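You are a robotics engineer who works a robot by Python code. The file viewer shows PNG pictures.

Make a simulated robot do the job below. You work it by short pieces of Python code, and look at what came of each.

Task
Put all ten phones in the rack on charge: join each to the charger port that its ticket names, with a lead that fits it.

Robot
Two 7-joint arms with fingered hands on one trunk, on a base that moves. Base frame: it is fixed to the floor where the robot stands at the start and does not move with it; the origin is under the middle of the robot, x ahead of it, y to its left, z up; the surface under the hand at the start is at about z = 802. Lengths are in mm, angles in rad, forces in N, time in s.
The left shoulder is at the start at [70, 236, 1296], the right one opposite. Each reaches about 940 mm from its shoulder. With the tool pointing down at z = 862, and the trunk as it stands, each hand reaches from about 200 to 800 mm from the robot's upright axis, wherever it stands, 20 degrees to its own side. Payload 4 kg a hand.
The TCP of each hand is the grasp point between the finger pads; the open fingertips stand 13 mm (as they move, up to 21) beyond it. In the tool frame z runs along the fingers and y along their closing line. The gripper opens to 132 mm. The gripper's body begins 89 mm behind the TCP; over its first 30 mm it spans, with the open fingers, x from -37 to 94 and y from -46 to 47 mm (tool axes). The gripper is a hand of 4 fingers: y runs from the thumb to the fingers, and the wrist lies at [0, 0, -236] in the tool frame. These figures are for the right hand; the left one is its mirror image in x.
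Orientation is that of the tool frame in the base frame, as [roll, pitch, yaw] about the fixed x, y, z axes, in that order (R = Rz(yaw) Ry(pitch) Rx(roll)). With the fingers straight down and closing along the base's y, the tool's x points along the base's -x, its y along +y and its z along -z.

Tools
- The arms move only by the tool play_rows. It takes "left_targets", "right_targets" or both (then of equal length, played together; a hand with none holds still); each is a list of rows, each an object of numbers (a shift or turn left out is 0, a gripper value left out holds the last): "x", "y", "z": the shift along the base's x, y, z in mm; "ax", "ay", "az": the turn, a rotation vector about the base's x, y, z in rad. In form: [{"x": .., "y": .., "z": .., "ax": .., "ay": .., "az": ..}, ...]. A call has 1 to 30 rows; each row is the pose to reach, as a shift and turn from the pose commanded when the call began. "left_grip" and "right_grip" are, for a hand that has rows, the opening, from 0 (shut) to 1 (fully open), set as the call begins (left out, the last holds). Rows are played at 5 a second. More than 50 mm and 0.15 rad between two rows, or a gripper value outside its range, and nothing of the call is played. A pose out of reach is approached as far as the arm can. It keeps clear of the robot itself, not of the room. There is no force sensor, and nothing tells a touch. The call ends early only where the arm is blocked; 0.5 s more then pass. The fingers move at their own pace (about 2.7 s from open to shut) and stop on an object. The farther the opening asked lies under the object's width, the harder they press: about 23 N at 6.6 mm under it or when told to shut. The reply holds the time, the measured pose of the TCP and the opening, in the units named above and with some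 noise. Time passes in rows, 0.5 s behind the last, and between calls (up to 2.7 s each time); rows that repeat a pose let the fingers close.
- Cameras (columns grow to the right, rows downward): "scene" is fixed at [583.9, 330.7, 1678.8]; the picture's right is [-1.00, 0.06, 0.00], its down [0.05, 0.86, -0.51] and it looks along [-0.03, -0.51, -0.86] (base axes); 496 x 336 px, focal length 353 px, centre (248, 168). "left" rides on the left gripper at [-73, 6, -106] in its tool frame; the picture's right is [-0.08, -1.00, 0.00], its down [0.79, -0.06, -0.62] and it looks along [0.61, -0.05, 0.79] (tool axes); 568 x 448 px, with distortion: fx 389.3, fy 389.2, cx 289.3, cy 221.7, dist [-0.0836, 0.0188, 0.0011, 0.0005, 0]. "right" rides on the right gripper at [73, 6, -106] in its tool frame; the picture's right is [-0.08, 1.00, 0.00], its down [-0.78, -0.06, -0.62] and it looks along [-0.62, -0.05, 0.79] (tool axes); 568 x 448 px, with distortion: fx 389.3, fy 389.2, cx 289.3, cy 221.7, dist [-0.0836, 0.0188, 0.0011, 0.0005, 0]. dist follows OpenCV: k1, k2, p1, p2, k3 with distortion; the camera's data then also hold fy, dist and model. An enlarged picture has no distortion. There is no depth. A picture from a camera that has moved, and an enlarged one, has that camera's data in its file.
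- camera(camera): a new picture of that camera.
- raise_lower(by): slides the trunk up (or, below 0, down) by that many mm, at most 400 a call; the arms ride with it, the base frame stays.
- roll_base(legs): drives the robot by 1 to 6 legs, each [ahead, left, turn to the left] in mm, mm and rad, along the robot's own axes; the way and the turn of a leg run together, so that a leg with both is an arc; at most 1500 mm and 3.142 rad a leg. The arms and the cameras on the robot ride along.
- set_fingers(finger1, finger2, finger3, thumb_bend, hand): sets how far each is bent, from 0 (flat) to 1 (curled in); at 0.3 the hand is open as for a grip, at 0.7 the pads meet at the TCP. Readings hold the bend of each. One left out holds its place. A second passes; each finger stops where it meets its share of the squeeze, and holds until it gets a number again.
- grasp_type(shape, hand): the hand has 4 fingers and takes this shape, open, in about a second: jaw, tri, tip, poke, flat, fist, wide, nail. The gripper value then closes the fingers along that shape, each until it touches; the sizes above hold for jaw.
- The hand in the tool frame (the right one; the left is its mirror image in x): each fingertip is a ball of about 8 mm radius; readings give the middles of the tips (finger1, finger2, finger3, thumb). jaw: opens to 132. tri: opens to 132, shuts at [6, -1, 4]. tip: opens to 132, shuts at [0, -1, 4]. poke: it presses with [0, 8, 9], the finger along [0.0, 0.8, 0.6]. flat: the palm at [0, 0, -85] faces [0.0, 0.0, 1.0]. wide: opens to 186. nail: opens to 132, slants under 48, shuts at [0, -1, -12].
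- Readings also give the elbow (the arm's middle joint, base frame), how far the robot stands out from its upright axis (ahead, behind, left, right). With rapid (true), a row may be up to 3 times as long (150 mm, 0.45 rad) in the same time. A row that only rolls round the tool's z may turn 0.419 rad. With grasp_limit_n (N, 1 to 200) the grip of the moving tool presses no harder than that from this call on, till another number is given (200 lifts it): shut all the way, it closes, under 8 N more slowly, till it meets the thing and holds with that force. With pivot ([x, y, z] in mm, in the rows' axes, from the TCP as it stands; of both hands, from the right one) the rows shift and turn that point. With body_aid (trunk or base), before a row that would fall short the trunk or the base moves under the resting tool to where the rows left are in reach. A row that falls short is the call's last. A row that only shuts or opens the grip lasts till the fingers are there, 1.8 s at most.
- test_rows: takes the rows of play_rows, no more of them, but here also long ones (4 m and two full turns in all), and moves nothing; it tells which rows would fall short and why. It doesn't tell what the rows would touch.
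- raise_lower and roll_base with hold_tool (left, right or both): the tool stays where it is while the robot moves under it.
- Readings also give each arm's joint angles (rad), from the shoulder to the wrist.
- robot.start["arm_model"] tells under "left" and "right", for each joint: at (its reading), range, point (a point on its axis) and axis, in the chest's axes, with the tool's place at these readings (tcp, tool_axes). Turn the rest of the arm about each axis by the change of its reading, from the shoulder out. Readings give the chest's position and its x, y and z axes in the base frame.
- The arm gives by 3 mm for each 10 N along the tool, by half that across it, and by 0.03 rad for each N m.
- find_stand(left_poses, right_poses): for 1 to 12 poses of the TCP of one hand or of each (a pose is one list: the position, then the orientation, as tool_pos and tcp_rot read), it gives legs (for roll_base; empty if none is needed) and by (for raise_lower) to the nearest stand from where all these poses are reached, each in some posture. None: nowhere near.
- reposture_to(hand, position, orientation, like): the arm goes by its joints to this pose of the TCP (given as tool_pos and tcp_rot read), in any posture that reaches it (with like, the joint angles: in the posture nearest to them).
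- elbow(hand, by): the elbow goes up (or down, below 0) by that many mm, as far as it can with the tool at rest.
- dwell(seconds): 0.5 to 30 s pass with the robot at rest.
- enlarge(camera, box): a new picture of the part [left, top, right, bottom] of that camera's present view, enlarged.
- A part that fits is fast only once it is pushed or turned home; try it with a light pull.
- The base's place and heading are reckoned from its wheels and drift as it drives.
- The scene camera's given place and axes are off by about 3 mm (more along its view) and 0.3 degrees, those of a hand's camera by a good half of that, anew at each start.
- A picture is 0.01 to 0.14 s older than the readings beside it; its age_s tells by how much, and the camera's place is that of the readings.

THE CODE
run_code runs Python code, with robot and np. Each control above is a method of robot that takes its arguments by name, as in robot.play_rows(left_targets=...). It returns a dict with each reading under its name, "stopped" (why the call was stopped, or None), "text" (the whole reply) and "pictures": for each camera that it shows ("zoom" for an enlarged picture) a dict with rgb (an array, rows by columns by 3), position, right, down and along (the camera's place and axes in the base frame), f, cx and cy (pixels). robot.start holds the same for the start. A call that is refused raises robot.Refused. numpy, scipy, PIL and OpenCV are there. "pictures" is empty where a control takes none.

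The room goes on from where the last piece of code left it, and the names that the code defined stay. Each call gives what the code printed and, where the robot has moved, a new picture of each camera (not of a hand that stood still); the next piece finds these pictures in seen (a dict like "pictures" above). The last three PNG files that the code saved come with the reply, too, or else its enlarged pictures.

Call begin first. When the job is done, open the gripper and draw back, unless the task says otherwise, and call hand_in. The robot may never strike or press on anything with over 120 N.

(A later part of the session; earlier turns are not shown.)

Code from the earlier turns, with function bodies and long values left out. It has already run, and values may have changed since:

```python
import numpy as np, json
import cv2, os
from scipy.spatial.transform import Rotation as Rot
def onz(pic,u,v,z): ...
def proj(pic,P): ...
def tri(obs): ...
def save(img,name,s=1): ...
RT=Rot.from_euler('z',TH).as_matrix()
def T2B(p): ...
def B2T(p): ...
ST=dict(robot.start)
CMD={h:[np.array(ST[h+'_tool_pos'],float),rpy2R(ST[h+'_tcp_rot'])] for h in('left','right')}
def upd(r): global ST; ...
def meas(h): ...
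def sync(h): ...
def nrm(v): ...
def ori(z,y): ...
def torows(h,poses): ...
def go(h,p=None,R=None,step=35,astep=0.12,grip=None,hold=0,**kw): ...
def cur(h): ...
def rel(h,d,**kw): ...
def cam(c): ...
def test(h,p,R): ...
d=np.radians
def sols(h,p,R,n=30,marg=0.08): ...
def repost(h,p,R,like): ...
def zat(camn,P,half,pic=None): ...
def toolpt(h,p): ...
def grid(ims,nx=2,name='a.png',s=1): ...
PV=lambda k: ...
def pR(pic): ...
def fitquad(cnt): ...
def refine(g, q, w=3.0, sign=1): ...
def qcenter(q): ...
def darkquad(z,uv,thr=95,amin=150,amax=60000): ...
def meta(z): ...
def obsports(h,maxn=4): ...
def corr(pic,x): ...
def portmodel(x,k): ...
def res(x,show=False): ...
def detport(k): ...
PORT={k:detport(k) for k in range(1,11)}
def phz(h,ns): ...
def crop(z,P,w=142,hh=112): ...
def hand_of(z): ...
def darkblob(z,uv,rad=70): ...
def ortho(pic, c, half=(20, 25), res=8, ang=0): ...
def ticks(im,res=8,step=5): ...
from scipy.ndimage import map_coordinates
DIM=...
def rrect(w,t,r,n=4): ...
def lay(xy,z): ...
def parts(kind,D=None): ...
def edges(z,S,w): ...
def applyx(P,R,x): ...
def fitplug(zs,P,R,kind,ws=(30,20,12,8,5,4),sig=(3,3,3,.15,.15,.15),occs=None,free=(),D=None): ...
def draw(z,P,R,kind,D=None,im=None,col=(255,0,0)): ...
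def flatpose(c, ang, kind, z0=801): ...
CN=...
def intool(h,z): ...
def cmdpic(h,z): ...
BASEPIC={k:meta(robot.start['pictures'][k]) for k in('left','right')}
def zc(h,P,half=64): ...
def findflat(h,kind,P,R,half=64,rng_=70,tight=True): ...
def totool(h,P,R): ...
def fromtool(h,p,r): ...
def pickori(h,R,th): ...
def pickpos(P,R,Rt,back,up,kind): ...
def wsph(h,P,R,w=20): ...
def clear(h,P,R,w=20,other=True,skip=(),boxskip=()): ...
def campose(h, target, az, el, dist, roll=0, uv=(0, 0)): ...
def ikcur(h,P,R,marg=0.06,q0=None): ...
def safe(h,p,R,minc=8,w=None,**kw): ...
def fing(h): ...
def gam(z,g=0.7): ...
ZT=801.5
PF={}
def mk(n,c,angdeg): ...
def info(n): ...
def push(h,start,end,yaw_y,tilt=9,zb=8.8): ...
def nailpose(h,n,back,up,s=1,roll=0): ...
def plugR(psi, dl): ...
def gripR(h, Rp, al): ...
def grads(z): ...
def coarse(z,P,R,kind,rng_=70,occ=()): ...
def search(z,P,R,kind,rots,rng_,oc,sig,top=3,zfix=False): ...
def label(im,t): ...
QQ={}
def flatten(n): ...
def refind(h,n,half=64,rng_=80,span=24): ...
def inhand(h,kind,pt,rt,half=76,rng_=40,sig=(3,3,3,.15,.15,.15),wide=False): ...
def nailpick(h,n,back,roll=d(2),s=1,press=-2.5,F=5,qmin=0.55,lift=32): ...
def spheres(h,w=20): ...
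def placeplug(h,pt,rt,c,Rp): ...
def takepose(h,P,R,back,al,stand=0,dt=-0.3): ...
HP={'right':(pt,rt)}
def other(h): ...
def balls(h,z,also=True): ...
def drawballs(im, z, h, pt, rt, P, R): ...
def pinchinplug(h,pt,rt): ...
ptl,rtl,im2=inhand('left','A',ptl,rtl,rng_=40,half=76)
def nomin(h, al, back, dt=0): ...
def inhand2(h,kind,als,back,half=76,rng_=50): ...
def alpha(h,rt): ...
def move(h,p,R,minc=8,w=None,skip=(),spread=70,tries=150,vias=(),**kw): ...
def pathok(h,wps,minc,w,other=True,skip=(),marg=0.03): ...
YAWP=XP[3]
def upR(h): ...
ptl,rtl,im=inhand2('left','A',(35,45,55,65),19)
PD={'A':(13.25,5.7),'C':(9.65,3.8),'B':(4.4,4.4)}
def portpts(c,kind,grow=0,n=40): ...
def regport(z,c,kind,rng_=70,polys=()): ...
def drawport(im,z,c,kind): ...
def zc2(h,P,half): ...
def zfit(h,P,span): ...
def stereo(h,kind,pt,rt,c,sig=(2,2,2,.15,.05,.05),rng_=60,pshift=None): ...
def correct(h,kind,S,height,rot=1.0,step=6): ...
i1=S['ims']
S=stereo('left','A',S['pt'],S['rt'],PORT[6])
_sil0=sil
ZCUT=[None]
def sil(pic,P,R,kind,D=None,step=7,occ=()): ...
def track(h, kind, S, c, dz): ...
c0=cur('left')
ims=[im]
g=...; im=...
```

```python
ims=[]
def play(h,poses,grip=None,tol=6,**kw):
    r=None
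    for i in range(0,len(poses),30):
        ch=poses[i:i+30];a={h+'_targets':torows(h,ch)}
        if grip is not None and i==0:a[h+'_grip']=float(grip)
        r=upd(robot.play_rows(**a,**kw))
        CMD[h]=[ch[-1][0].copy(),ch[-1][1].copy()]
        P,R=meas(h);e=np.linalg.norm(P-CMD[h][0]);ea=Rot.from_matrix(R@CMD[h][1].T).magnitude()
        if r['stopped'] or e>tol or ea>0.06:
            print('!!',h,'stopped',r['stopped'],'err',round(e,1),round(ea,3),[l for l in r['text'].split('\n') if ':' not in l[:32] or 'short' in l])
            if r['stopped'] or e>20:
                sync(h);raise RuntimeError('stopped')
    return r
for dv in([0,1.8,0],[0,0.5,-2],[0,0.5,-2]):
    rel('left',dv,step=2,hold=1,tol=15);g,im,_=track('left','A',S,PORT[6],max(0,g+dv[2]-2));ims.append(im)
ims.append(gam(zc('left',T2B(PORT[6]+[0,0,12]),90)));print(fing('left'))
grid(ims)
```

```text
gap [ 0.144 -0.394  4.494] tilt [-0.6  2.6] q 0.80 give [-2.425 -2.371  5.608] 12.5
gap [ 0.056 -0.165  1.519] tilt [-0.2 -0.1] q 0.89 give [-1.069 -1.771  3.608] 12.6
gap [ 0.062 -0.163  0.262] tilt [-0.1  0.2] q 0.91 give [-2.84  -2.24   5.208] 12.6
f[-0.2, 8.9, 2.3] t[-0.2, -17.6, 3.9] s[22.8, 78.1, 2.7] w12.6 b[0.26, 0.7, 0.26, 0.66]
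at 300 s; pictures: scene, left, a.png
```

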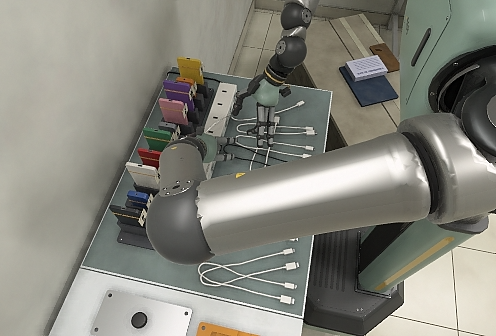

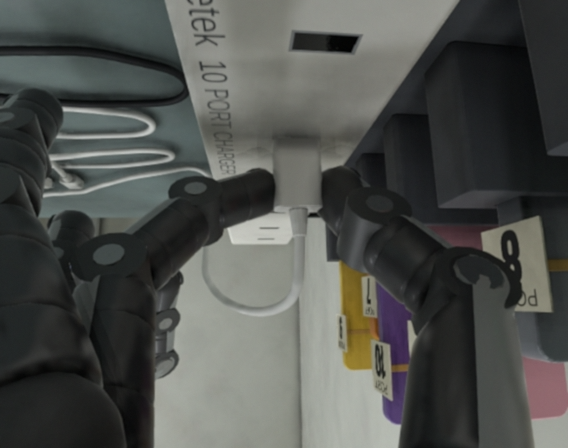

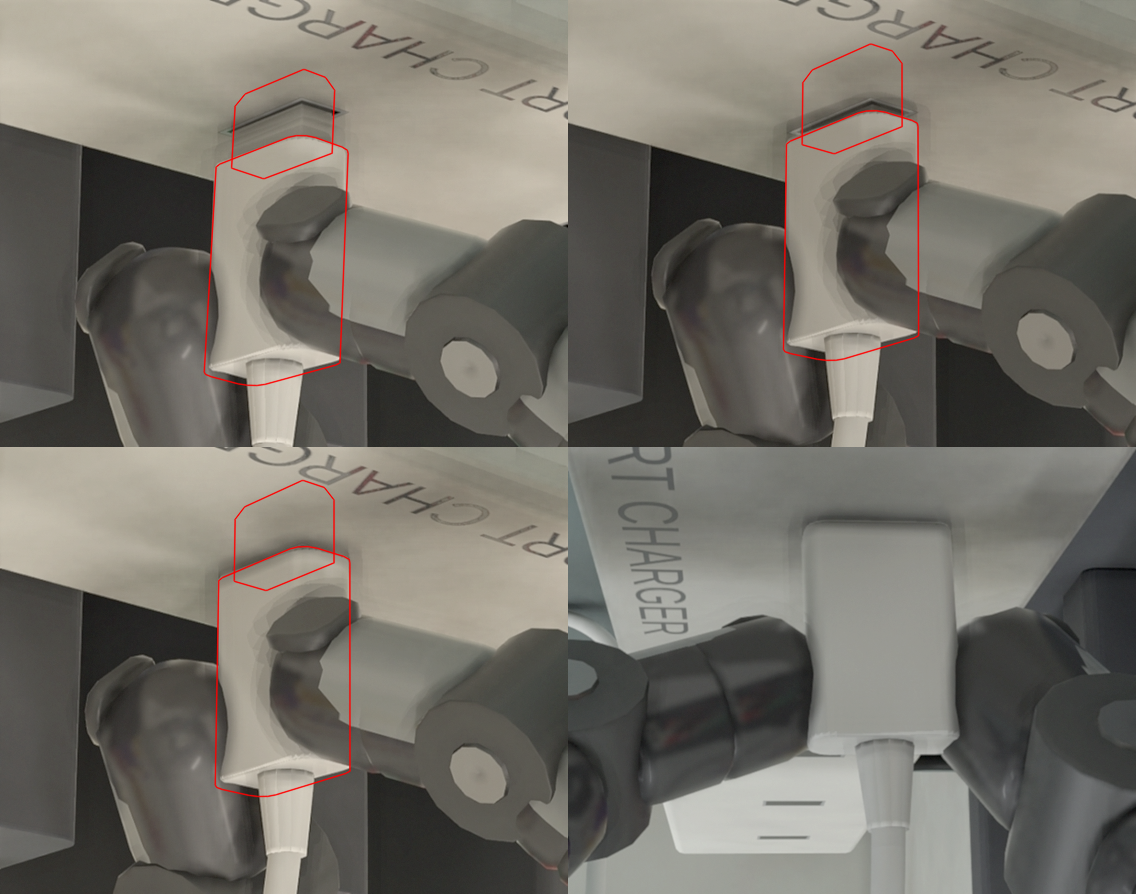

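```python
ims=[]
for dv in([0,0.4,-1.5],[0,-2.6,5.0],[0,-0.4,1.8]):
    rel('left',dv,step=2,hold=1,tol=15);g,im,_=track('left','A',S,PORT[6],0);ims.append(im)
print(cur('left')-c0)
grid(ims,3,s=0.7)
```

```text
gap [ 0.082 -0.222  0.274] tilt [-0.2  0.3] q 0.87 give [-2.884 -2.86   6.408] 12.6
gap [ 0.072 -0.205  0.095] tilt [-0.   0.5] q 0.94 give [-3.093 -0.629  1.908] 12.6
gap [ 0.046 -0.128  0.631] tilt [0.  0.3] q 0.90 give [-3.532 -0.142 -0.492] 12.2
[ 0.   0.2 -7.7]
at 303 s; pictures: scene, a.png
```

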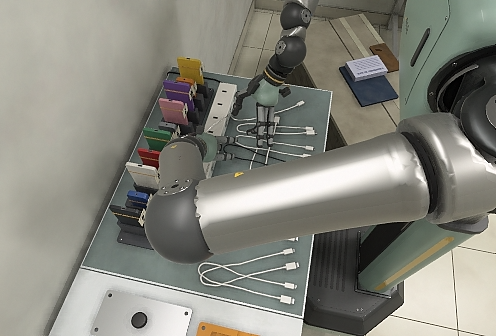

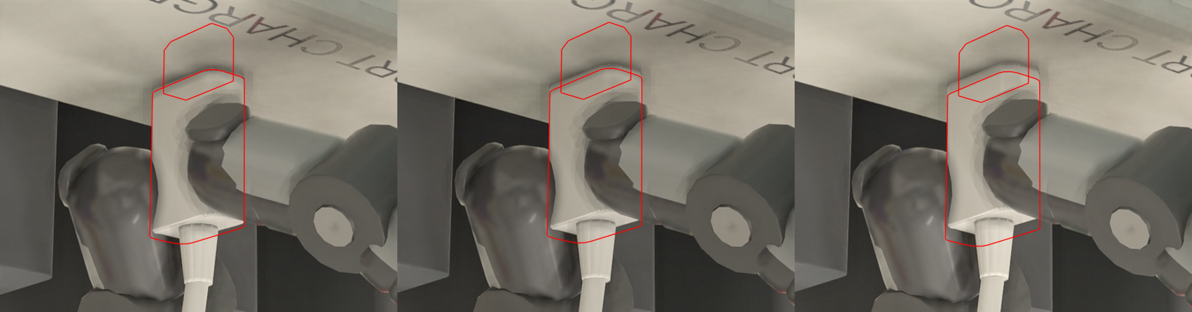

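```python
rel('left',[0,2.2,-5.8],step=2,hold=1,tol=15);g,im,_=track('left','A',S,PORT[6],0)
rel('left',[0,-1.8,3.5],step=2,hold=1,tol=15)
go('left',grip=0.18,hold=4);print(fing('left'))
rel('left',[0,22,12],step=8);rel('left',[-15,40,40],step=15,hold=1)
z=zfit('right',T2B(PORT[6]+[0,0,14]),48)
grid([im,gam(z),gam(zc('left',T2B(PORT[6]+[0,0,12]),80))],3,s=0.7)
```

```text
gap [ 0.055 -0.154  0.166] tilt [-0.   0.2] q 0.93 give [-3.552 -1.518  4.908] 11.8
f[0.4, 19.5, 5.0] t[-0.7, -21.7, 3.5] s[22.4, 102.5, -11.9] w23.6 b[0.01, 0.63, 0.01, 0.63]
at 309 s; pictures: scene, left, a.png
```

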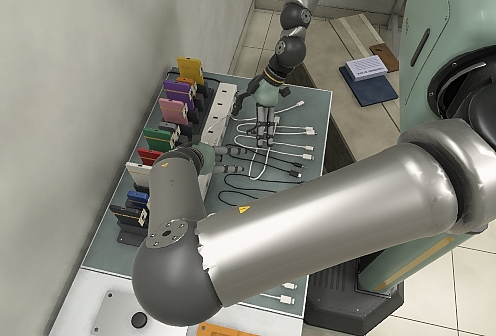

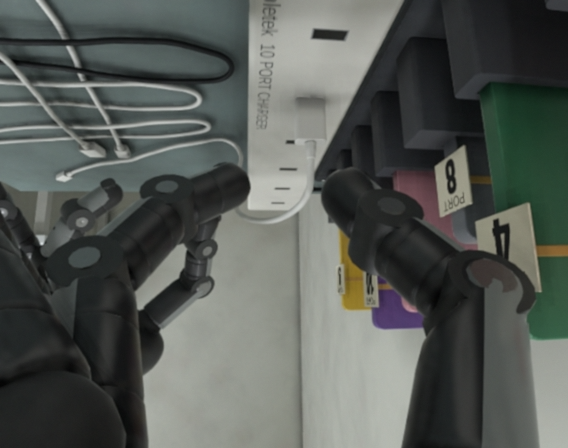

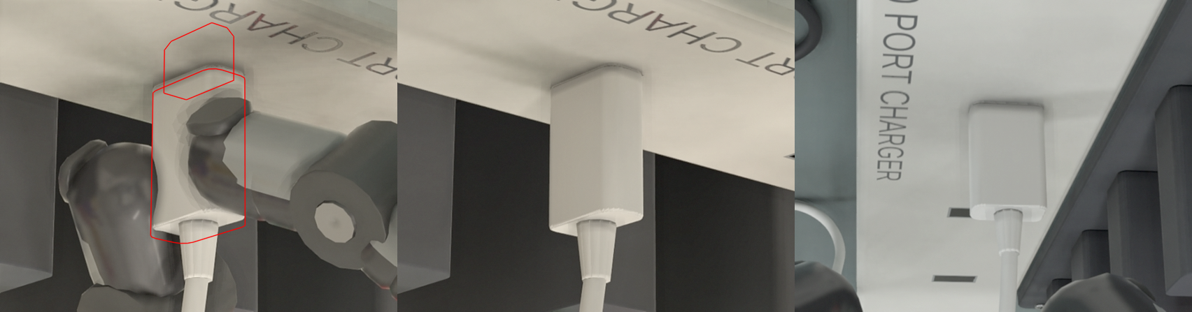

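```python
move('left',[620,100,980],ori([0,-0.5,-1],[-1,-0.2,0]))
rel('right',[-45,-25,45],step=20)
move('right',[480,-300,890],ori([-0.2,0,-1],[-0.3,1,0]),hold=1,grip=0.6)
pic=cam('right');save(pic,'a.png',1.5)
```

```text
at 314 s; pictures: scene, right, left, a.png
```

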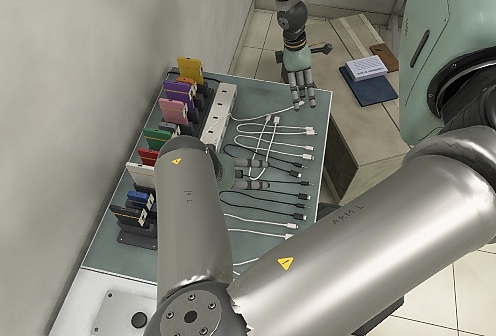

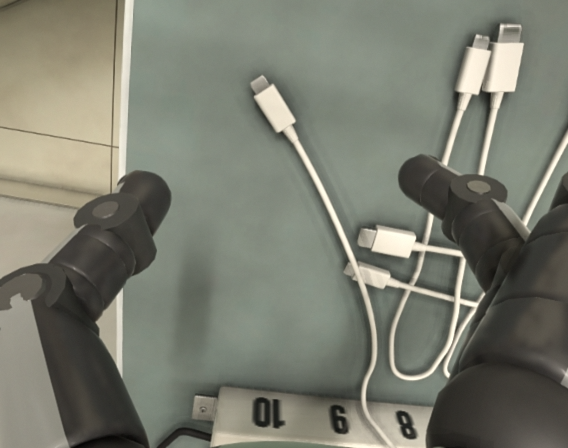

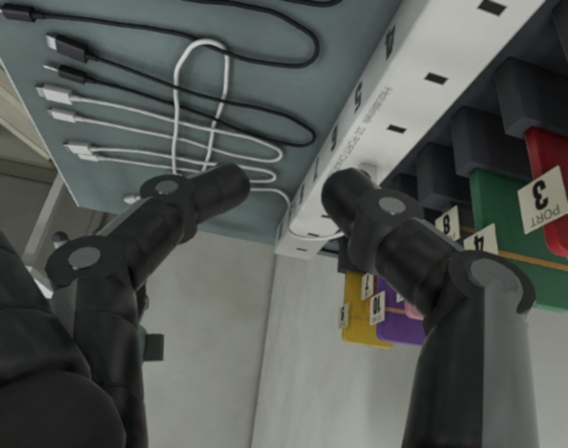

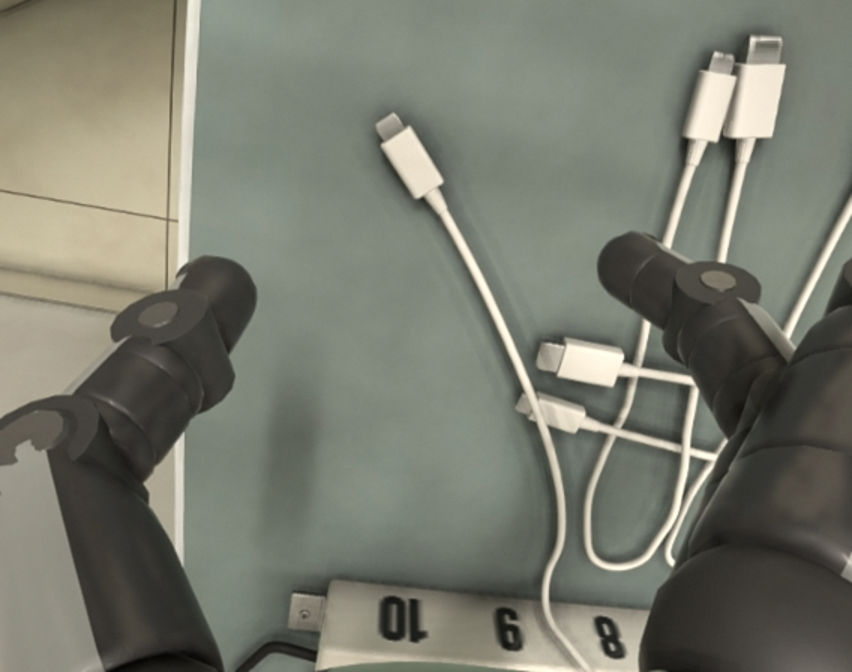

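```python
def setpix(n,pic,body,tail,h=None):
    c=B2T(onz(pic,*body,ZT+6));t=B2T(onz(pic,*tail,ZT+4));PF[n]=flatpose(c,np.arctan2(c[1]-t[1],c[0]-t[0]),n[-1],ZT);print(info(n))
setpix('1C',cmdpic('right',pic),(274,108),(291,133))
im=refind('right','1C',span=12)
upd(robot.grasp_type(shape='nail',hand='right'))
p,Rt=nailpose('right','1C',1,45,1,d(3));move('right',p,Rt,grip=21/132,hold=6)
im=refind('right','1C',span=6)
pt,rt,ims=nailpick('right','1C',1.0,roll=d(2.5));HP['right']=(pt,rt);print(pinchinplug('right',pt,rt))
grid(ims)
```

```text
1C c=[ 467.606 -304.64   805.   ] ang=224.7
1C c=[ 468.289 -304.062  804.851] ang=223.5 q 0.90
1C c=[ 467.993 -304.085  804.789] ang=223.4 q 0.84
1C c=[ 468.009 -304.286  805.002] ang=223.2 q 0.81
press [0.358 0.614 1.368]
f[-0.7, 10.4, -10.7] t[0.1, -15.4, -13.1] s[-23.0, 92.2, -3.2] w7.0 b[0.21, 0.74, 0.12, 0.89]
inhand [-0.271 -1.125 -6.479] a [ 0.999  0.003 -0.043] w [ 0.003 -1.     0.02 ] q 0.80
[array([-11.607,   4.006,  -0.215]), array([14.143,  6.88 ,  0.621])]
at 324 s; pictures: scene, right, a.png
```

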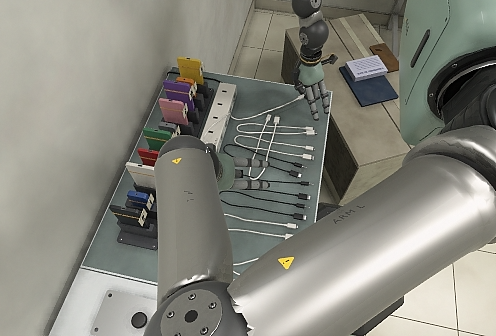

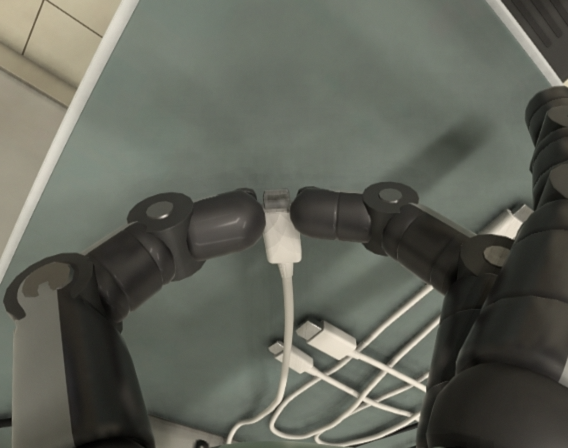

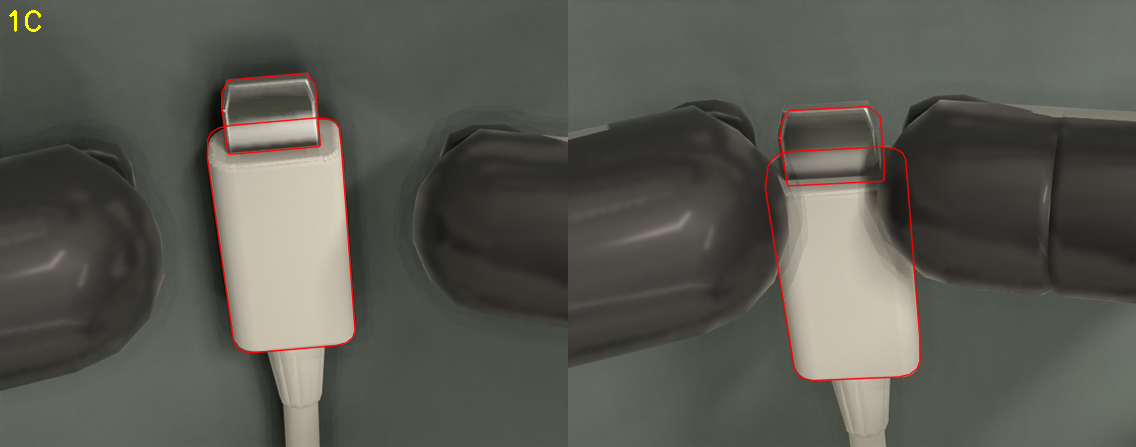

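```python
def present(h,kind,c,psi,dl=0):
    pt,rt=HP[h];p,Rt=placeplug(h,pt,rt,c,plugR(d(psi),d(dl)))
    u=cur(h);u[2]=max(u[2],p[2]-35);go(h,u,step=12)
    move(h,p,Rt,step=12,astep=0.07,hold=1,spread=25)
    pt,rt,im=inhand(h,kind,pt,rt);HP[h]=(pt,rt);return im
def approach(T,kind,back,al,stands=(25,8,0)):
    h=other(T);P,R=fromtool(h,*HP[h]);g=(DIM[kind]['w']+11)/132
    if ST[T+'_shape']!='tip':upd(robot.grasp_type(shape='tip',hand=T))
    p,Rl=takepose(T,P,R,back,d(al),100);move(T,p,Rl,grip=g+0.05,w=40)
    for s in stands:
        p,Rl=takepose(T,P,R,back,d(al),s);go(T,p,Rl,step=15 if s>10 else 8,hold=2,grip=g if s<10 else None)
        pt,rt,im=inhand(T,kind,*totool(T,P,R),rng_=70 if s>10 else 30,sig=(3,3,3,.04,.04,.04))
        if QQ['hand']<0.5:grid([im]);raise RuntimeError('poor fit')
        P,R=fromtool(T,pt,rt)
    p,Rl=takepose(T,P,R,back,d(al),0)
    if np.linalg.norm(p-cur(T))>0.8:go(T,p,Rl,hold=2);pt,rt,im=inhand(T,kind,*totool(T,P,R),rng_=20,sig=(2,2,2,.03,.03,.03))
    HP[T]=(pt,rt);print('taker',pinchinplug(T,pt,rt),'picker',pinchinplug(h,*HP[h]));return im
move('left',[620,140,1000],ori([0,-0.5,-1],[-0.8,-0.6,0]))
im0=present('right','C',[530,-150,925],-45)
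im1=approach('left','C',17.5,28)
grid([im0,im1])
```

```text
inhand [ 0.057 -1.708 -6.397] a [ 0.994 -0.005 -0.107] w [-0.015 -0.995 -0.095] q 0.83
inhand [-4.842  1.651 47.722] a [-0.465 -0.008  0.885] w [0.002 1.    0.01 ] q 0.70
inhand [-7.773 -1.119 28.049] a [-0.487  0.008  0.874] w [ 0.011  1.    -0.003] q 0.82
inhand [-9.325 -0.538 19.188] a [-0.474  0.006  0.881] w [ 0.01   1.    -0.002] q 0.83
inhand [-8.375  0.026 20.624] a [-0.47  -0.004  0.883] w [0.001 1.    0.005] q 0.85
taker [array([ 20.304,  -0.492, -17.51 ]), array([-21.204,   0.621, -18.606])] picker [array([-10.844,   5.397,   0.86 ]), array([13.884,  5.574,  1.555])]
at 339 s; pictures: scene, right, left, a.png
```

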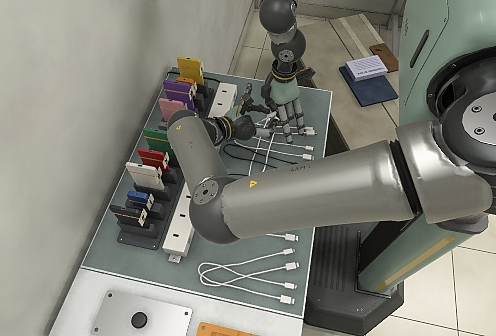

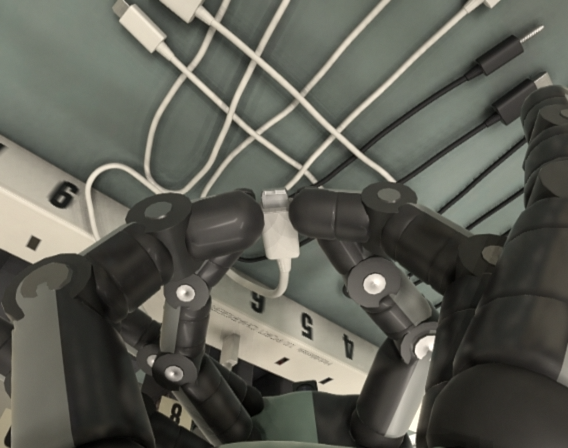

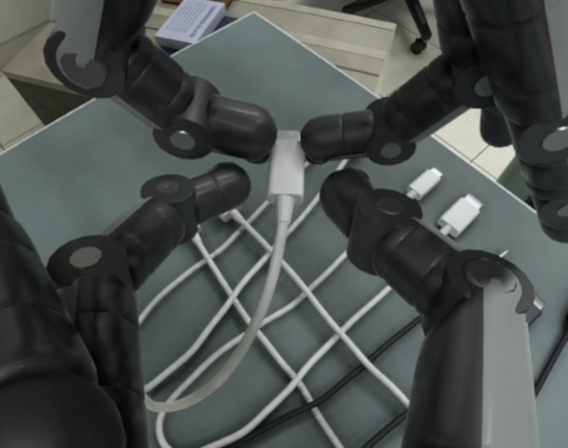

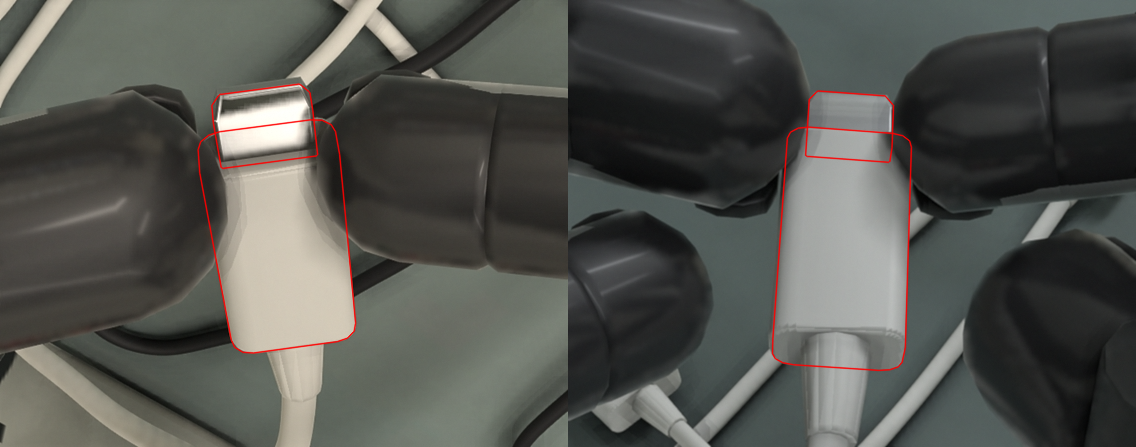

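```python
def takeover(T,kind,F=16):
    h=other(T);go(T,grip=0,hold=5,grasp_limit_n=F);pt,rt,im=inhand(T,kind,*HP[T],rng_=24,sig=(2,2,2,.05,.04,.04),half=84);print(fing(T))
    w=ST[T+'_width']
    if not DIM[kind]['w']-6.5<w<DIM[kind]['w']+0.5:grid([im]);raise RuntimeError('odd width')
    go(h,grip=(DIM[kind]['w']+16)/132,hold=4);P,R=fromtool(T,pt,rt)
    rel(h,RT.T@(R[:,2]*20),step=7);rel(h,RT.T@(R[:,2]*10+R[:,1]*20),step=15)
    a0=alpha(T,rt);b=-np.mean(pinchinplug(T,pt,rt),0)[2]
    pt,rt,im2=inhand2(T,kind,(a0-4,a0+6,a0+16),b);HP[T]=(pt,rt);print(fing(T));return [im,im2]
P,R=fromtool('left',*HP['left']);p,Rl=takepose('left',P,R,16.7,d(28),0);go('left',p,Rl,hold=1);HP['left']=totool('left',P,R)
grid(takeover('left','C'))
```

```text
inhand [-2.422 -4.566 17.349] a [-0.191 -0.148  0.97 ] w [-0.464  0.885  0.044] q 0.34
f[-0.2, 0.7, 2.0] t[0.4, -6.9, 1.8] s[23.0, 87.1, 0.3] w0.2 b[0.17, 0.73, 0.17, 0.71]
Traceback (most recent call last):
  File "code63", line 10, in <module>
    grid(takeover('left','C'))
         ~~~~~~~~^^^^^^^^^^^^
  File "code63", line 4, in takeover
    if not DIM[kind]['w']-6.5<w<DIM[kind]['w']+0.5:grid([im]);raise RuntimeError('odd width')
                                                              ^^^^^^^^^^^^^^^^^^^^^^^^^^^^^^^
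RuntimeError: odd width
at 343 s; pictures: scene, left, a.png
```

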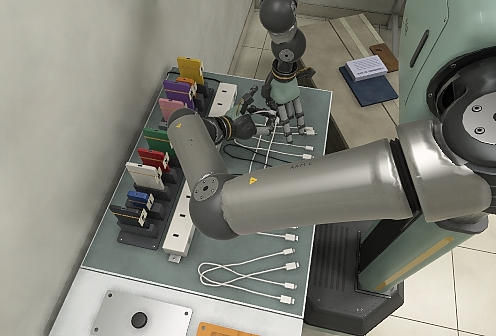

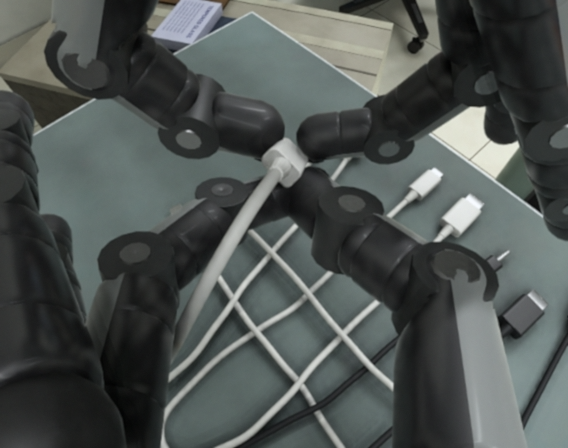

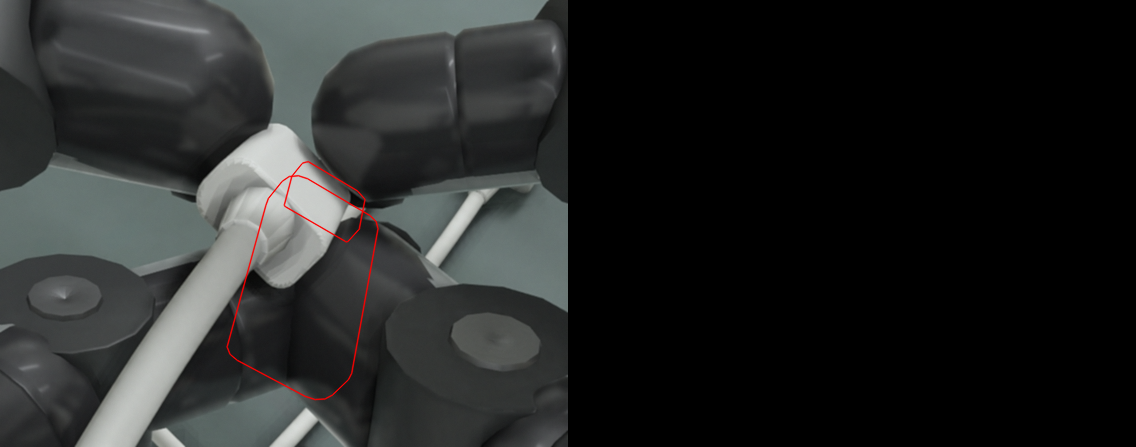

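```python
upd(robot.dwell(seconds=0.5));print(fing('right'))
z=zc('right',CMD['right'][0]+CMD['right'][1]@[-3,0,-10],110)
grid([gam(z),cam('right')])
for dv in([-30,-130,-60],[-60,-100,-70],[-20,-150,-65]):
    print(dv,[robot.test_rows(**{k+'_targets':torows(k,[(CMD[k][0]+T2B(dv),CMD[k][1])]) for k in('left','right')})['text'][:200]],clear('left',CMD['left'][0]+T2B(dv),CMD['left'][1],10,False))
```

```text
f[0.2, 8.4, -10.3] t[-1.2, -12.7, -13.2] s[-23.1, 89.8, -1.6] w4.4 b[0.22, 0.75, 0.13, 0.91]
[-30, -130, -60] ['every row is in reach\nleft fingertips at the last pose, as now bent (base frame): [[453.0, -471.0, 888.0], [421.0, -399.0, 860.0], [471.0, -465.0, 846.0], [417.0, -391.0, 859.0]]\nright fingertips at t'] (np.float64(36.8), 'table', 20)
[-60, -100, -70] ['every row is in reach\nleft fingertips at the last pose, as now bent (base frame): [[432.0, -434.0, 878.0], [400.0, -362.0, 850.0], [450.0, -428.0, 836.0], [396.0, -354.0, 849.0]]\nright fingertips at t'] (np.float64(26.8), 'table', 20)
[-20, -150, -65] ['every row is in reach\nleft fingertips at the last pose, as now bent (base frame): [[458.0, -493.0, 883.0], [425.0, -421.0, 855.0], [475.0, -487.0, 841.0], [421.0, -413.0, 854.0]]\nright fingertips at t'] (np.float64(31.8), 'table', 20)
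at 343 s; pictures: scene, a.png
```

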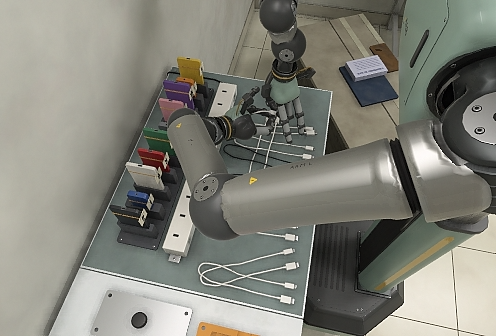

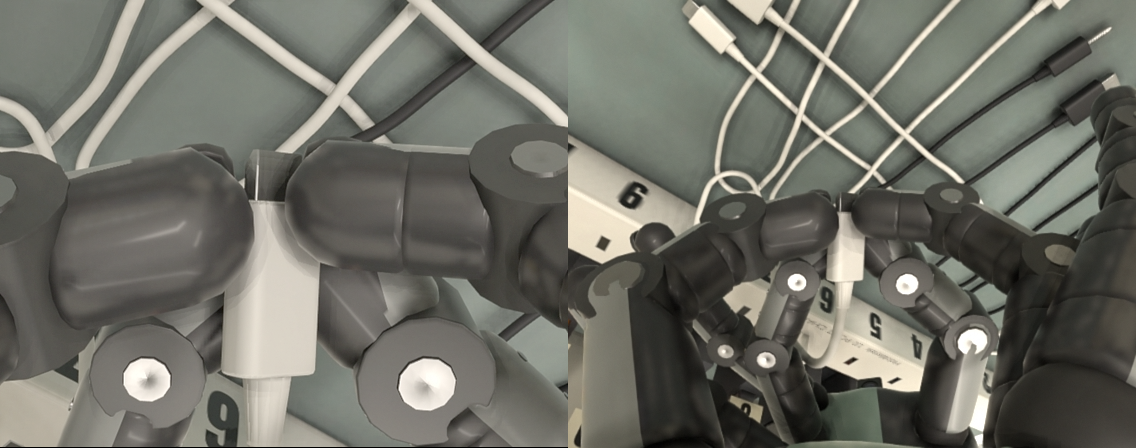

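```python
def both(dv,step=10):
    n=int(np.ceil(np.linalg.norm(dv)/step));a={}
    for k in('left','right'):a[k+'_targets']=torows(k,[(CMD[k][0]+T2B(dv)*i/n,CMD[k][1]) for i in range(1,n+1)])
    r=upd(robot.play_rows(**a))
    for k in('left','right'):CMD[k][0]=CMD[k][0]+T2B(dv)
    print(r['stopped']);return r
both(np.array([-30,-135,-40.]));both(np.array([0,0,-42.]))
go('left',grip=0.2,hold=4);print(fing('right'));i1=cam('right')
rel('left',RT.T@CMD['left'][1]@[0,0,-45]+[0,0,15],step=10);i2=cam('right')
grid([i1,i2])
```

```text
None
None
f[0.0, 7.4, -11.2] t[0.0, -12.1, -13.2] s[-22.6, 92.9, -4.1] w1.2 b[0.14, 0.75, 0.1, 0.9]
at 352 s; pictures: scene, right, left, a.png
```

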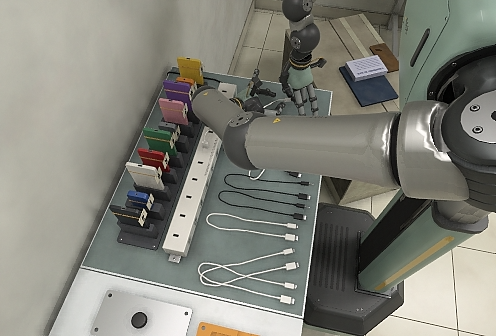

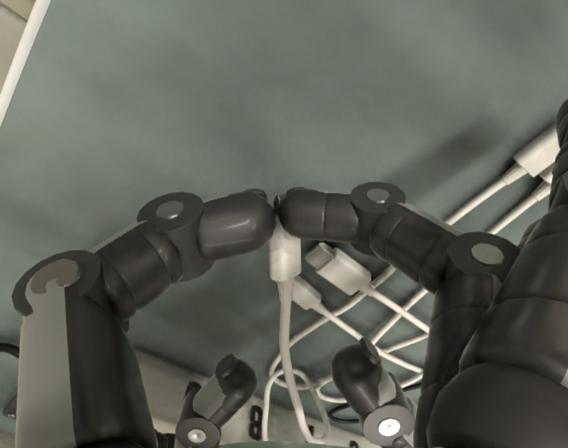

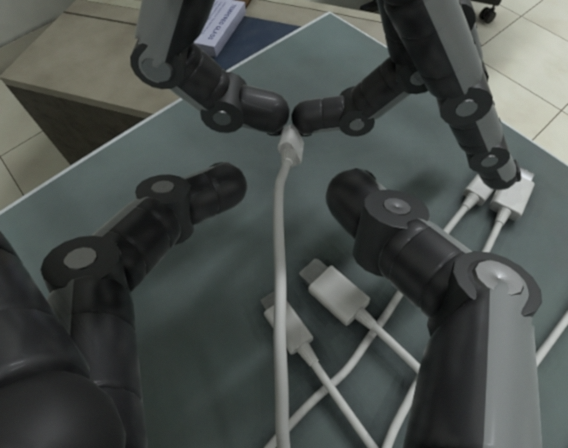

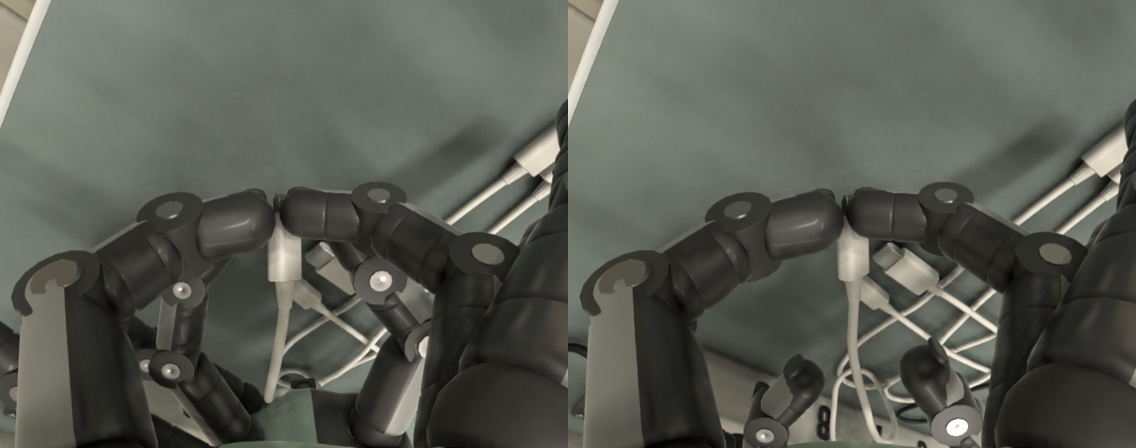

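```python
move('left',[600,60,980],ori([0,-0.5,-1],[-0.6,-0.8,0]))
c=cur('right');c[2]=803;go('right',c+[-12,-12,0],step=6,hold=1);go('right',grip=0.2,hold=5);rel('right',[0,0,45],step=10,hold=1)
F=np.array([[0,10.2,3.9],[0,-17.6,3.9]]);ims=[]
for z in S['zs']:
    im=draw(z,S['P'],S['R'],'A',im=gam(z,0.55))
    for f,r in zip(F,(7.7,8.8)):
        X=S['P']+S['R']@S['rt'].T@(f-S['pt']);u,v=proj(z,X);print(S['rt'].T@(f-S['pt']),u,v,z['f']/((X-z['position'])@z['along']));cv2.circle(im,(int(u*8),int(v*8)),int(8*z['f']*r/((X-z['position'])@z['along'])),(0,255,0),1,cv2.LINE_AA,3)
    ims.append(im[200:])
grid(ims,1,s=2)
```

```text
[ 13.502  -3.196 -16.676] 189.27103685382633 316.3865469296393 7.875593021093372
[-14.207  -2.183 -18.683] 406.1615797742944 331.41675171136944 7.794239245743881
[ 13.502  -3.196 -16.676] 337.31384978046447 282.5158127335113 8.414809023434591
[-14.207  -2.183 -18.683] 202.8563375979916 341.17690788318413 7.748107038297147
at 363 s; pictures: scene, right, left, a.png
```

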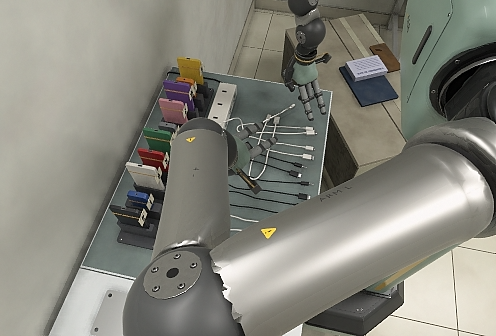

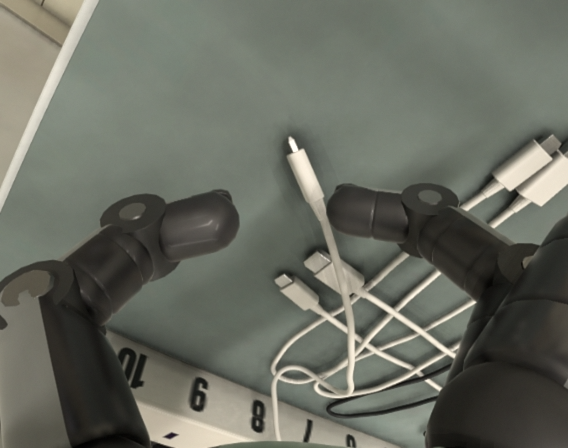

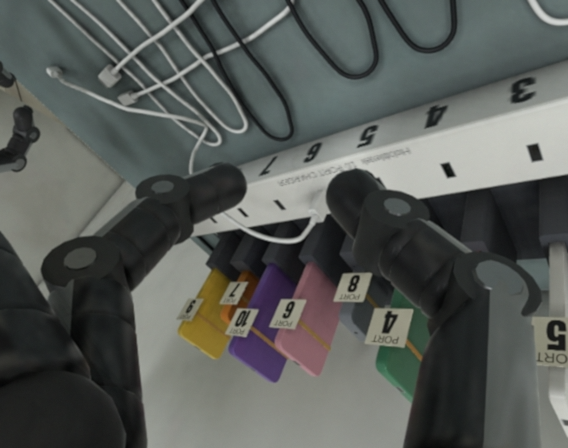

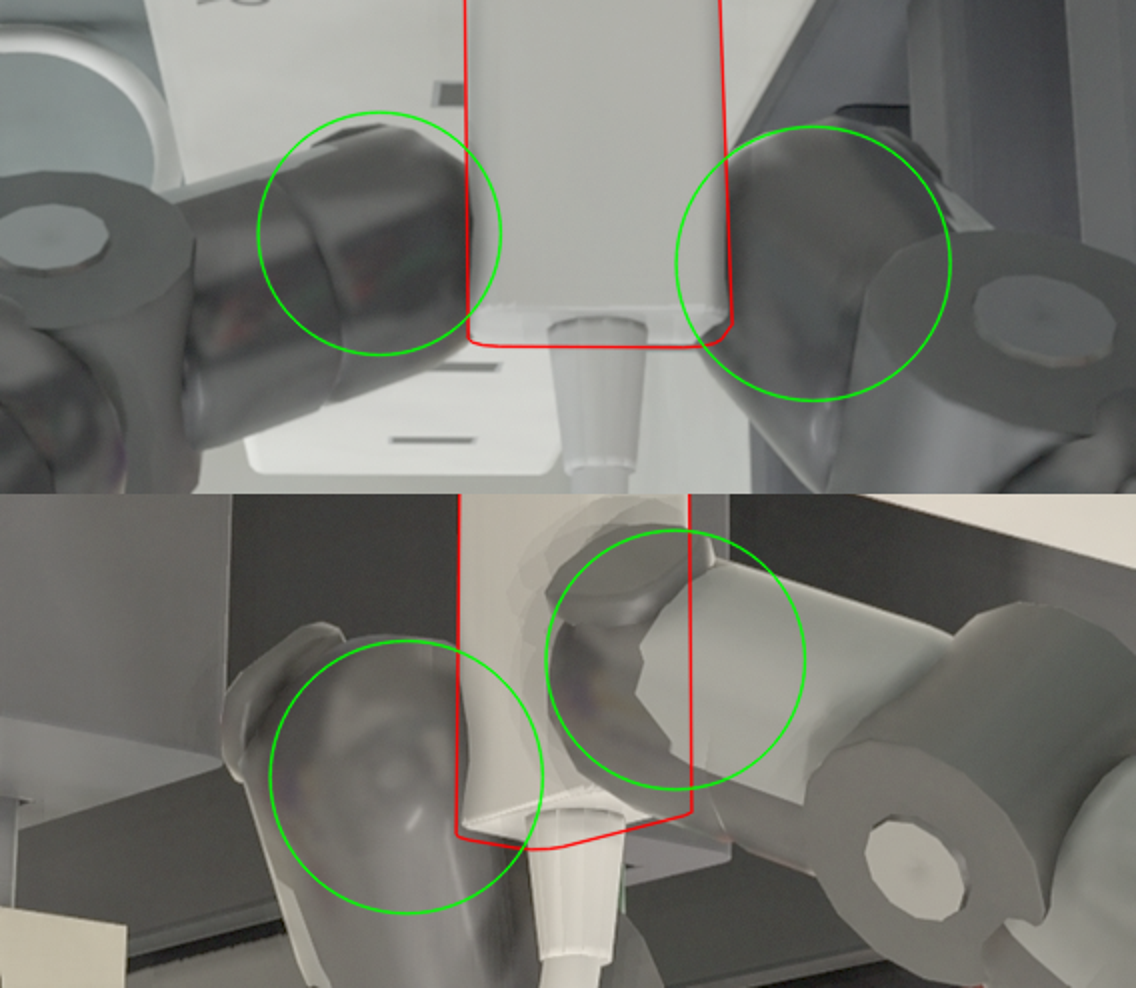

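```python
pic=cmdpic('right',cam('right'))
a=B2T(onz(pic,296,153,ZT+11));b=B2T(onz(pic,316,198,ZT+11));print(a,b)
c=(a+b)/2;ax=nrm((a-b)*[1,1,0]);R_=flatpose(c,np.arctan2(ax[1],ax[0]),'C',ZT)[1];Rt=pickori('right',R_,0)@Rot.from_euler('x',-d(3)).as_matrix();y=RT.T@Rt[:,1]
go('right',grip=0.33,hold=3);F=np.array(ST['right_fingertips'][1]);print(F)
off=RT.T@Rt@F
st=c+y*15;st[2]=ZT+12.5
go('right',st-off+[0,0,25],Rt);go('right',st-off,step=8,hold=1)
rel('right',-y*13,step=2.5,hold=1);i1=cam('right');rel('right',y*4+[0,0,40],step=10,hold=2)
grid([i1,cam('right')])
```

```text
[ 488.068 -289.652  812.5  ] [ 499.495 -267.729  812.5  ]
[ -0.2  30.3 -10.7]
at 370 s; pictures: scene, right, a.png
```

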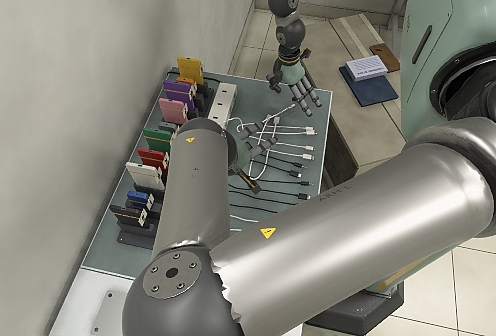

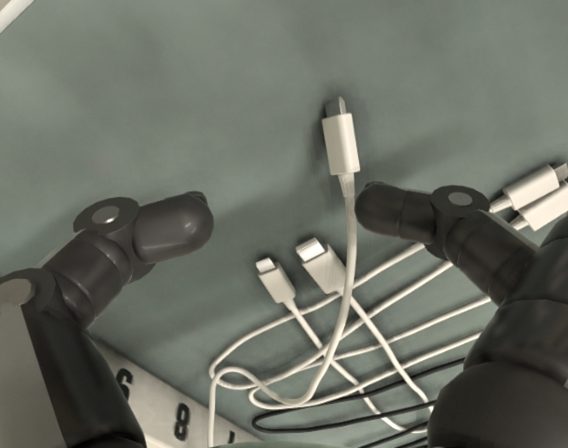

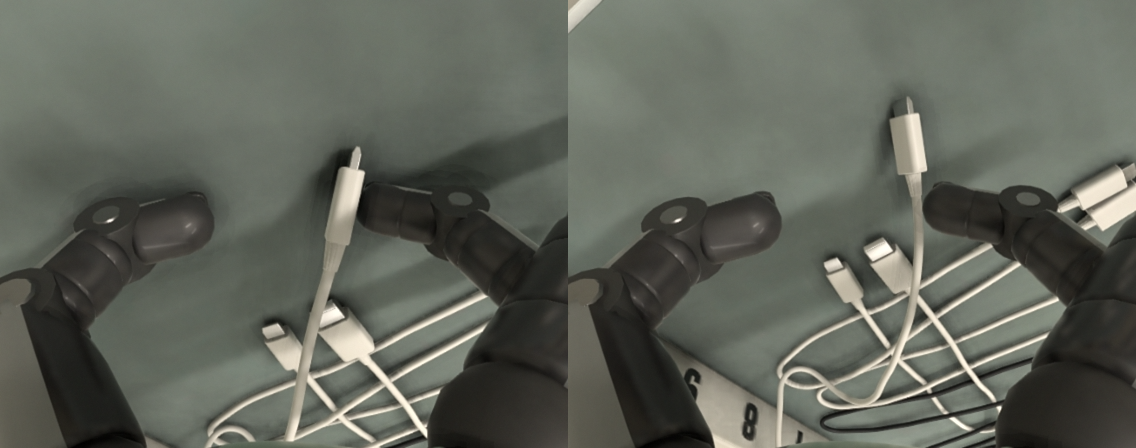

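```python
a=B2T(onz(cmdpic('right',seen['right']),338,114,ZT+11));b=B2T(onz(cmdpic('right',seen['right']),344,173,ZT+13));c=(a+b)/2;ax=nrm((a-b)*[1,1,0])
P,R=flatpose(c,np.arctan2(ax[1],ax[0]),'C',ZT+3);R=R@Rot.from_euler('z',d(90)).as_matrix()
z=zc('right',P+R@[0,0,-9],64)
P1,R1,q=search(z,P,R,'C',[(x,y,r) for x in(-6,0,6) for y in(-20,-10,0,10,20) for r in(-20,0,20)],60,[],(3,3,3,.1,.1,.15),top=6)
print(B2T(P1),RT.T@R1,q);grid([draw(z,P1,R1,'C')],1)
```

```text
[ 484.123 -288.498  807.119] [[-0.323 -0.915 -0.243]
 [ 0.11   0.219 -0.969]
 [ 0.94  -0.34   0.03 ]] 0.28846153846153844
at 371 s; pictures: a.png
```

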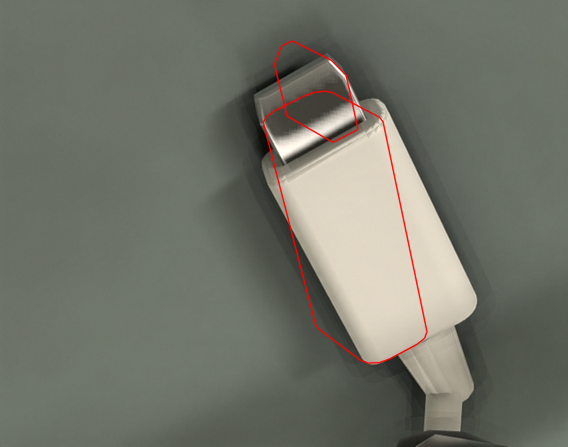

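```python
upd(robot.dwell(seconds=3));pic=cmdpic('right',cam('right'))
setpix('1C',z,(375,235),(432,352));im=refind('right','1C',span=12);grid([pic,im])
```

```text
1C c=[ 484.796 -276.286  805.   ] ang=267.3
1C c=[ 485.119 -275.424  805.207] ang=268.1 q 0.91
at 374 s; pictures: scene, a.png
```

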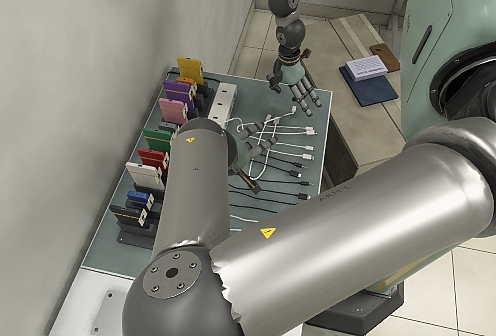

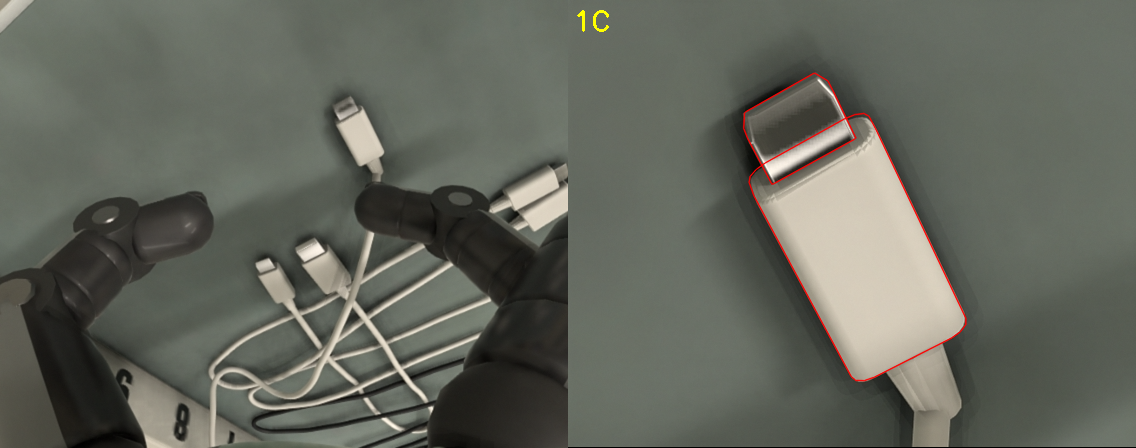

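```python
p,Rt=nailpose('right','1C',2.2,40,1,d(2.5));move('right',p,Rt,grip=21/132,hold=3)
im=refind('right','1C',span=6)
pt,rt,ims=nailpick('right','1C',2.4,roll=d(2.5));HP['right']=(pt,rt);print(pinchinplug('right',pt,rt))
im0=present('right','C',[520,-170,925],-45)
def tostand(T,kind,back,al,s,P,R,g=None,dt=0):
    p,Rl=takepose(T,P,R,back,d(al),s,dt);go(T,p,Rl,step=15 if s>20 else 6,hold=2,grip=g)
    pt,rt,im=inhand(T,kind,*totool(T,P,R),rng_=70 if s>20 else 30,sig=(3,3,3,.04,.04,.04))
    if QQ['hand']<0.5:grid([im]);raise RuntimeError('poor fit')
    HP[T]=(pt,rt);return im
def approach(T,kind,back,al):
    h=other(T);P,R=fromtool(h,*HP[h]);g=(DIM[kind]['w']+10)/132
    if ST[T+'_shape']!='tip':upd(robot.grasp_type(shape='tip',hand=T))
    p,Rl=takepose(T,P,R,back,d(al),100);move(T,p,Rl,grip=g+0.05,w=40)
    tostand(T,kind,back,al,28,P,R)
    return tostand(T,kind,back,al,14,*fromtool(T,*HP[T]),g=g)
im1=approach('left','C',18,28)
def ballcheck(T,kind):
    h=other(T);P,R=fromtool(h,*HP[h]);z=zc(h,P+R@[0,0,-18],100);oc=balls(h,z,False)
    P,R,q=search(z,P,R,kind,[(0,0,0)],20,oc,(1,1,1,.03,.03,.03))
    # taker geometry hung on the plug, turned by the known hand orientation
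    pt,rt=HP[T];RTk=CMD[T][1];F=np.array(ST[T+'_fingertips']);F[:,0]=0;F[1,2]=4.6;F[3,2]=3.7
    ref=np.array([0,0,-14.]);X=[P+R@ref+RTk@(F[k]-pt-rt@ref) for k in(1,3)];rayd=nrm(RTk@(pt+rt@ref-CN[T][0]))
    g=cv2.GaussianBlur(np.sqrt(z['rgb'].astype(np.float32).mean(2)+3),(0,0),0.9);res=[]
    cs=[proj(z,x) for x in X];inw=nrm(cs[1]-cs[0]);up=nrm(proj(z,X[0]+RTk[:,2])-cs[0]);up=nrm(up-inw*(up@inw))
    ds=np.arange(-6,6.01,0.25);im=gam(z,0.55)
    for k,(x,r) in enumerate(zip(X,(7.7,8.8))):
        a=np.radians(np.arange(-25,76,5));n=np.outer(np.cos(a),inw*(1 if k==0 else -1))+np.outer(np.sin(a),up);bs=(-9,)
        for dl in ds:
            for lat in np.arange(-2.5,2.51,0.25):
                xx=x+rayd*dl+RTk[:,1]*lat;c=proj(z,xx);rr=z['f']*r/((xx-z['position'])@z['along'])
                o=c+n*(rr+1.5);i=c+n*(rr-1.5);s=np.clip(map_coordinates(g,o[:,::-1].T,order=1,mode='nearest')-map_coordinates(g,i[:,::-1].T,order=1,mode='nearest'),-.5,1.5).mean()
                if s>bs[0]:bs=(s,dl,lat,c,rr)
        res.append(bs[:3]);cv2.circle(im,tuple((bs[3]*8).astype(int)),int(bs[4]*8),(0,255,0),1,cv2.LINE_AA,3)
    print('ballcheck (score,along ray,lateral)',np.round(res,2).tolist(),'q %.2f'%q)
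    return np.array(res),draw(z,P,R,kind,im=im)
res,im2=ballcheck('left','C')
grid([ims[1],im0,im1,im2])
```

```text
1C c=[ 485.283 -275.621  805.037] ang=268.2 q 0.87
1C c=[ 485.254 -275.577  805.415] ang=268.2 q 0.94
press [0.067 0.474 1.168]
f[-0.4, 9.7, -11.0] t[0.7, -15.1, -12.7] s[-22.8, 81.5, 2.2] w4.7 b[0.13, 0.74, 0.22, 0.89]
inhand [ 0.861  1.447 -8.19 ] a [ 0.938  0.17  -0.301] w [ 0.263 -0.916  0.302] q 0.41
[array([-8.743, -0.165,  1.067]), array([13.76 , 10.112, -1.607])]
inhand [ -1.772   1.539 -12.37 ] a [ 0.818  0.195 -0.542] w [ 0.341 -0.922  0.184] q 0.49
Traceback (most recent call last):
  File "code70", line 16, in <module>
    im1=approach('left','C',18,28)
  File "code70", line 13, in approach
    p,Rl=takepose(T,P,R,back,d(al),100);move(T,p,Rl,grip=g+0.05,w=40)
                                        ~~~~^^^^^^^^^^^^^^^^^^^^^^^^^
  File "code51", line 14, in move
    if cl[0]<minc:raise RuntimeError(f'goal clearance {cl}')
                  ^^^^^^^^^^^^^^^^^^^^^^^^^^^^^^^^^^^^^^^^^^
RuntimeError: goal clearance (np.float64(3.9), 'red', 14)
at 387 s; pictures: scene, right, 610_zoom.png, 614_zoom.png, 618_zoom.png
```

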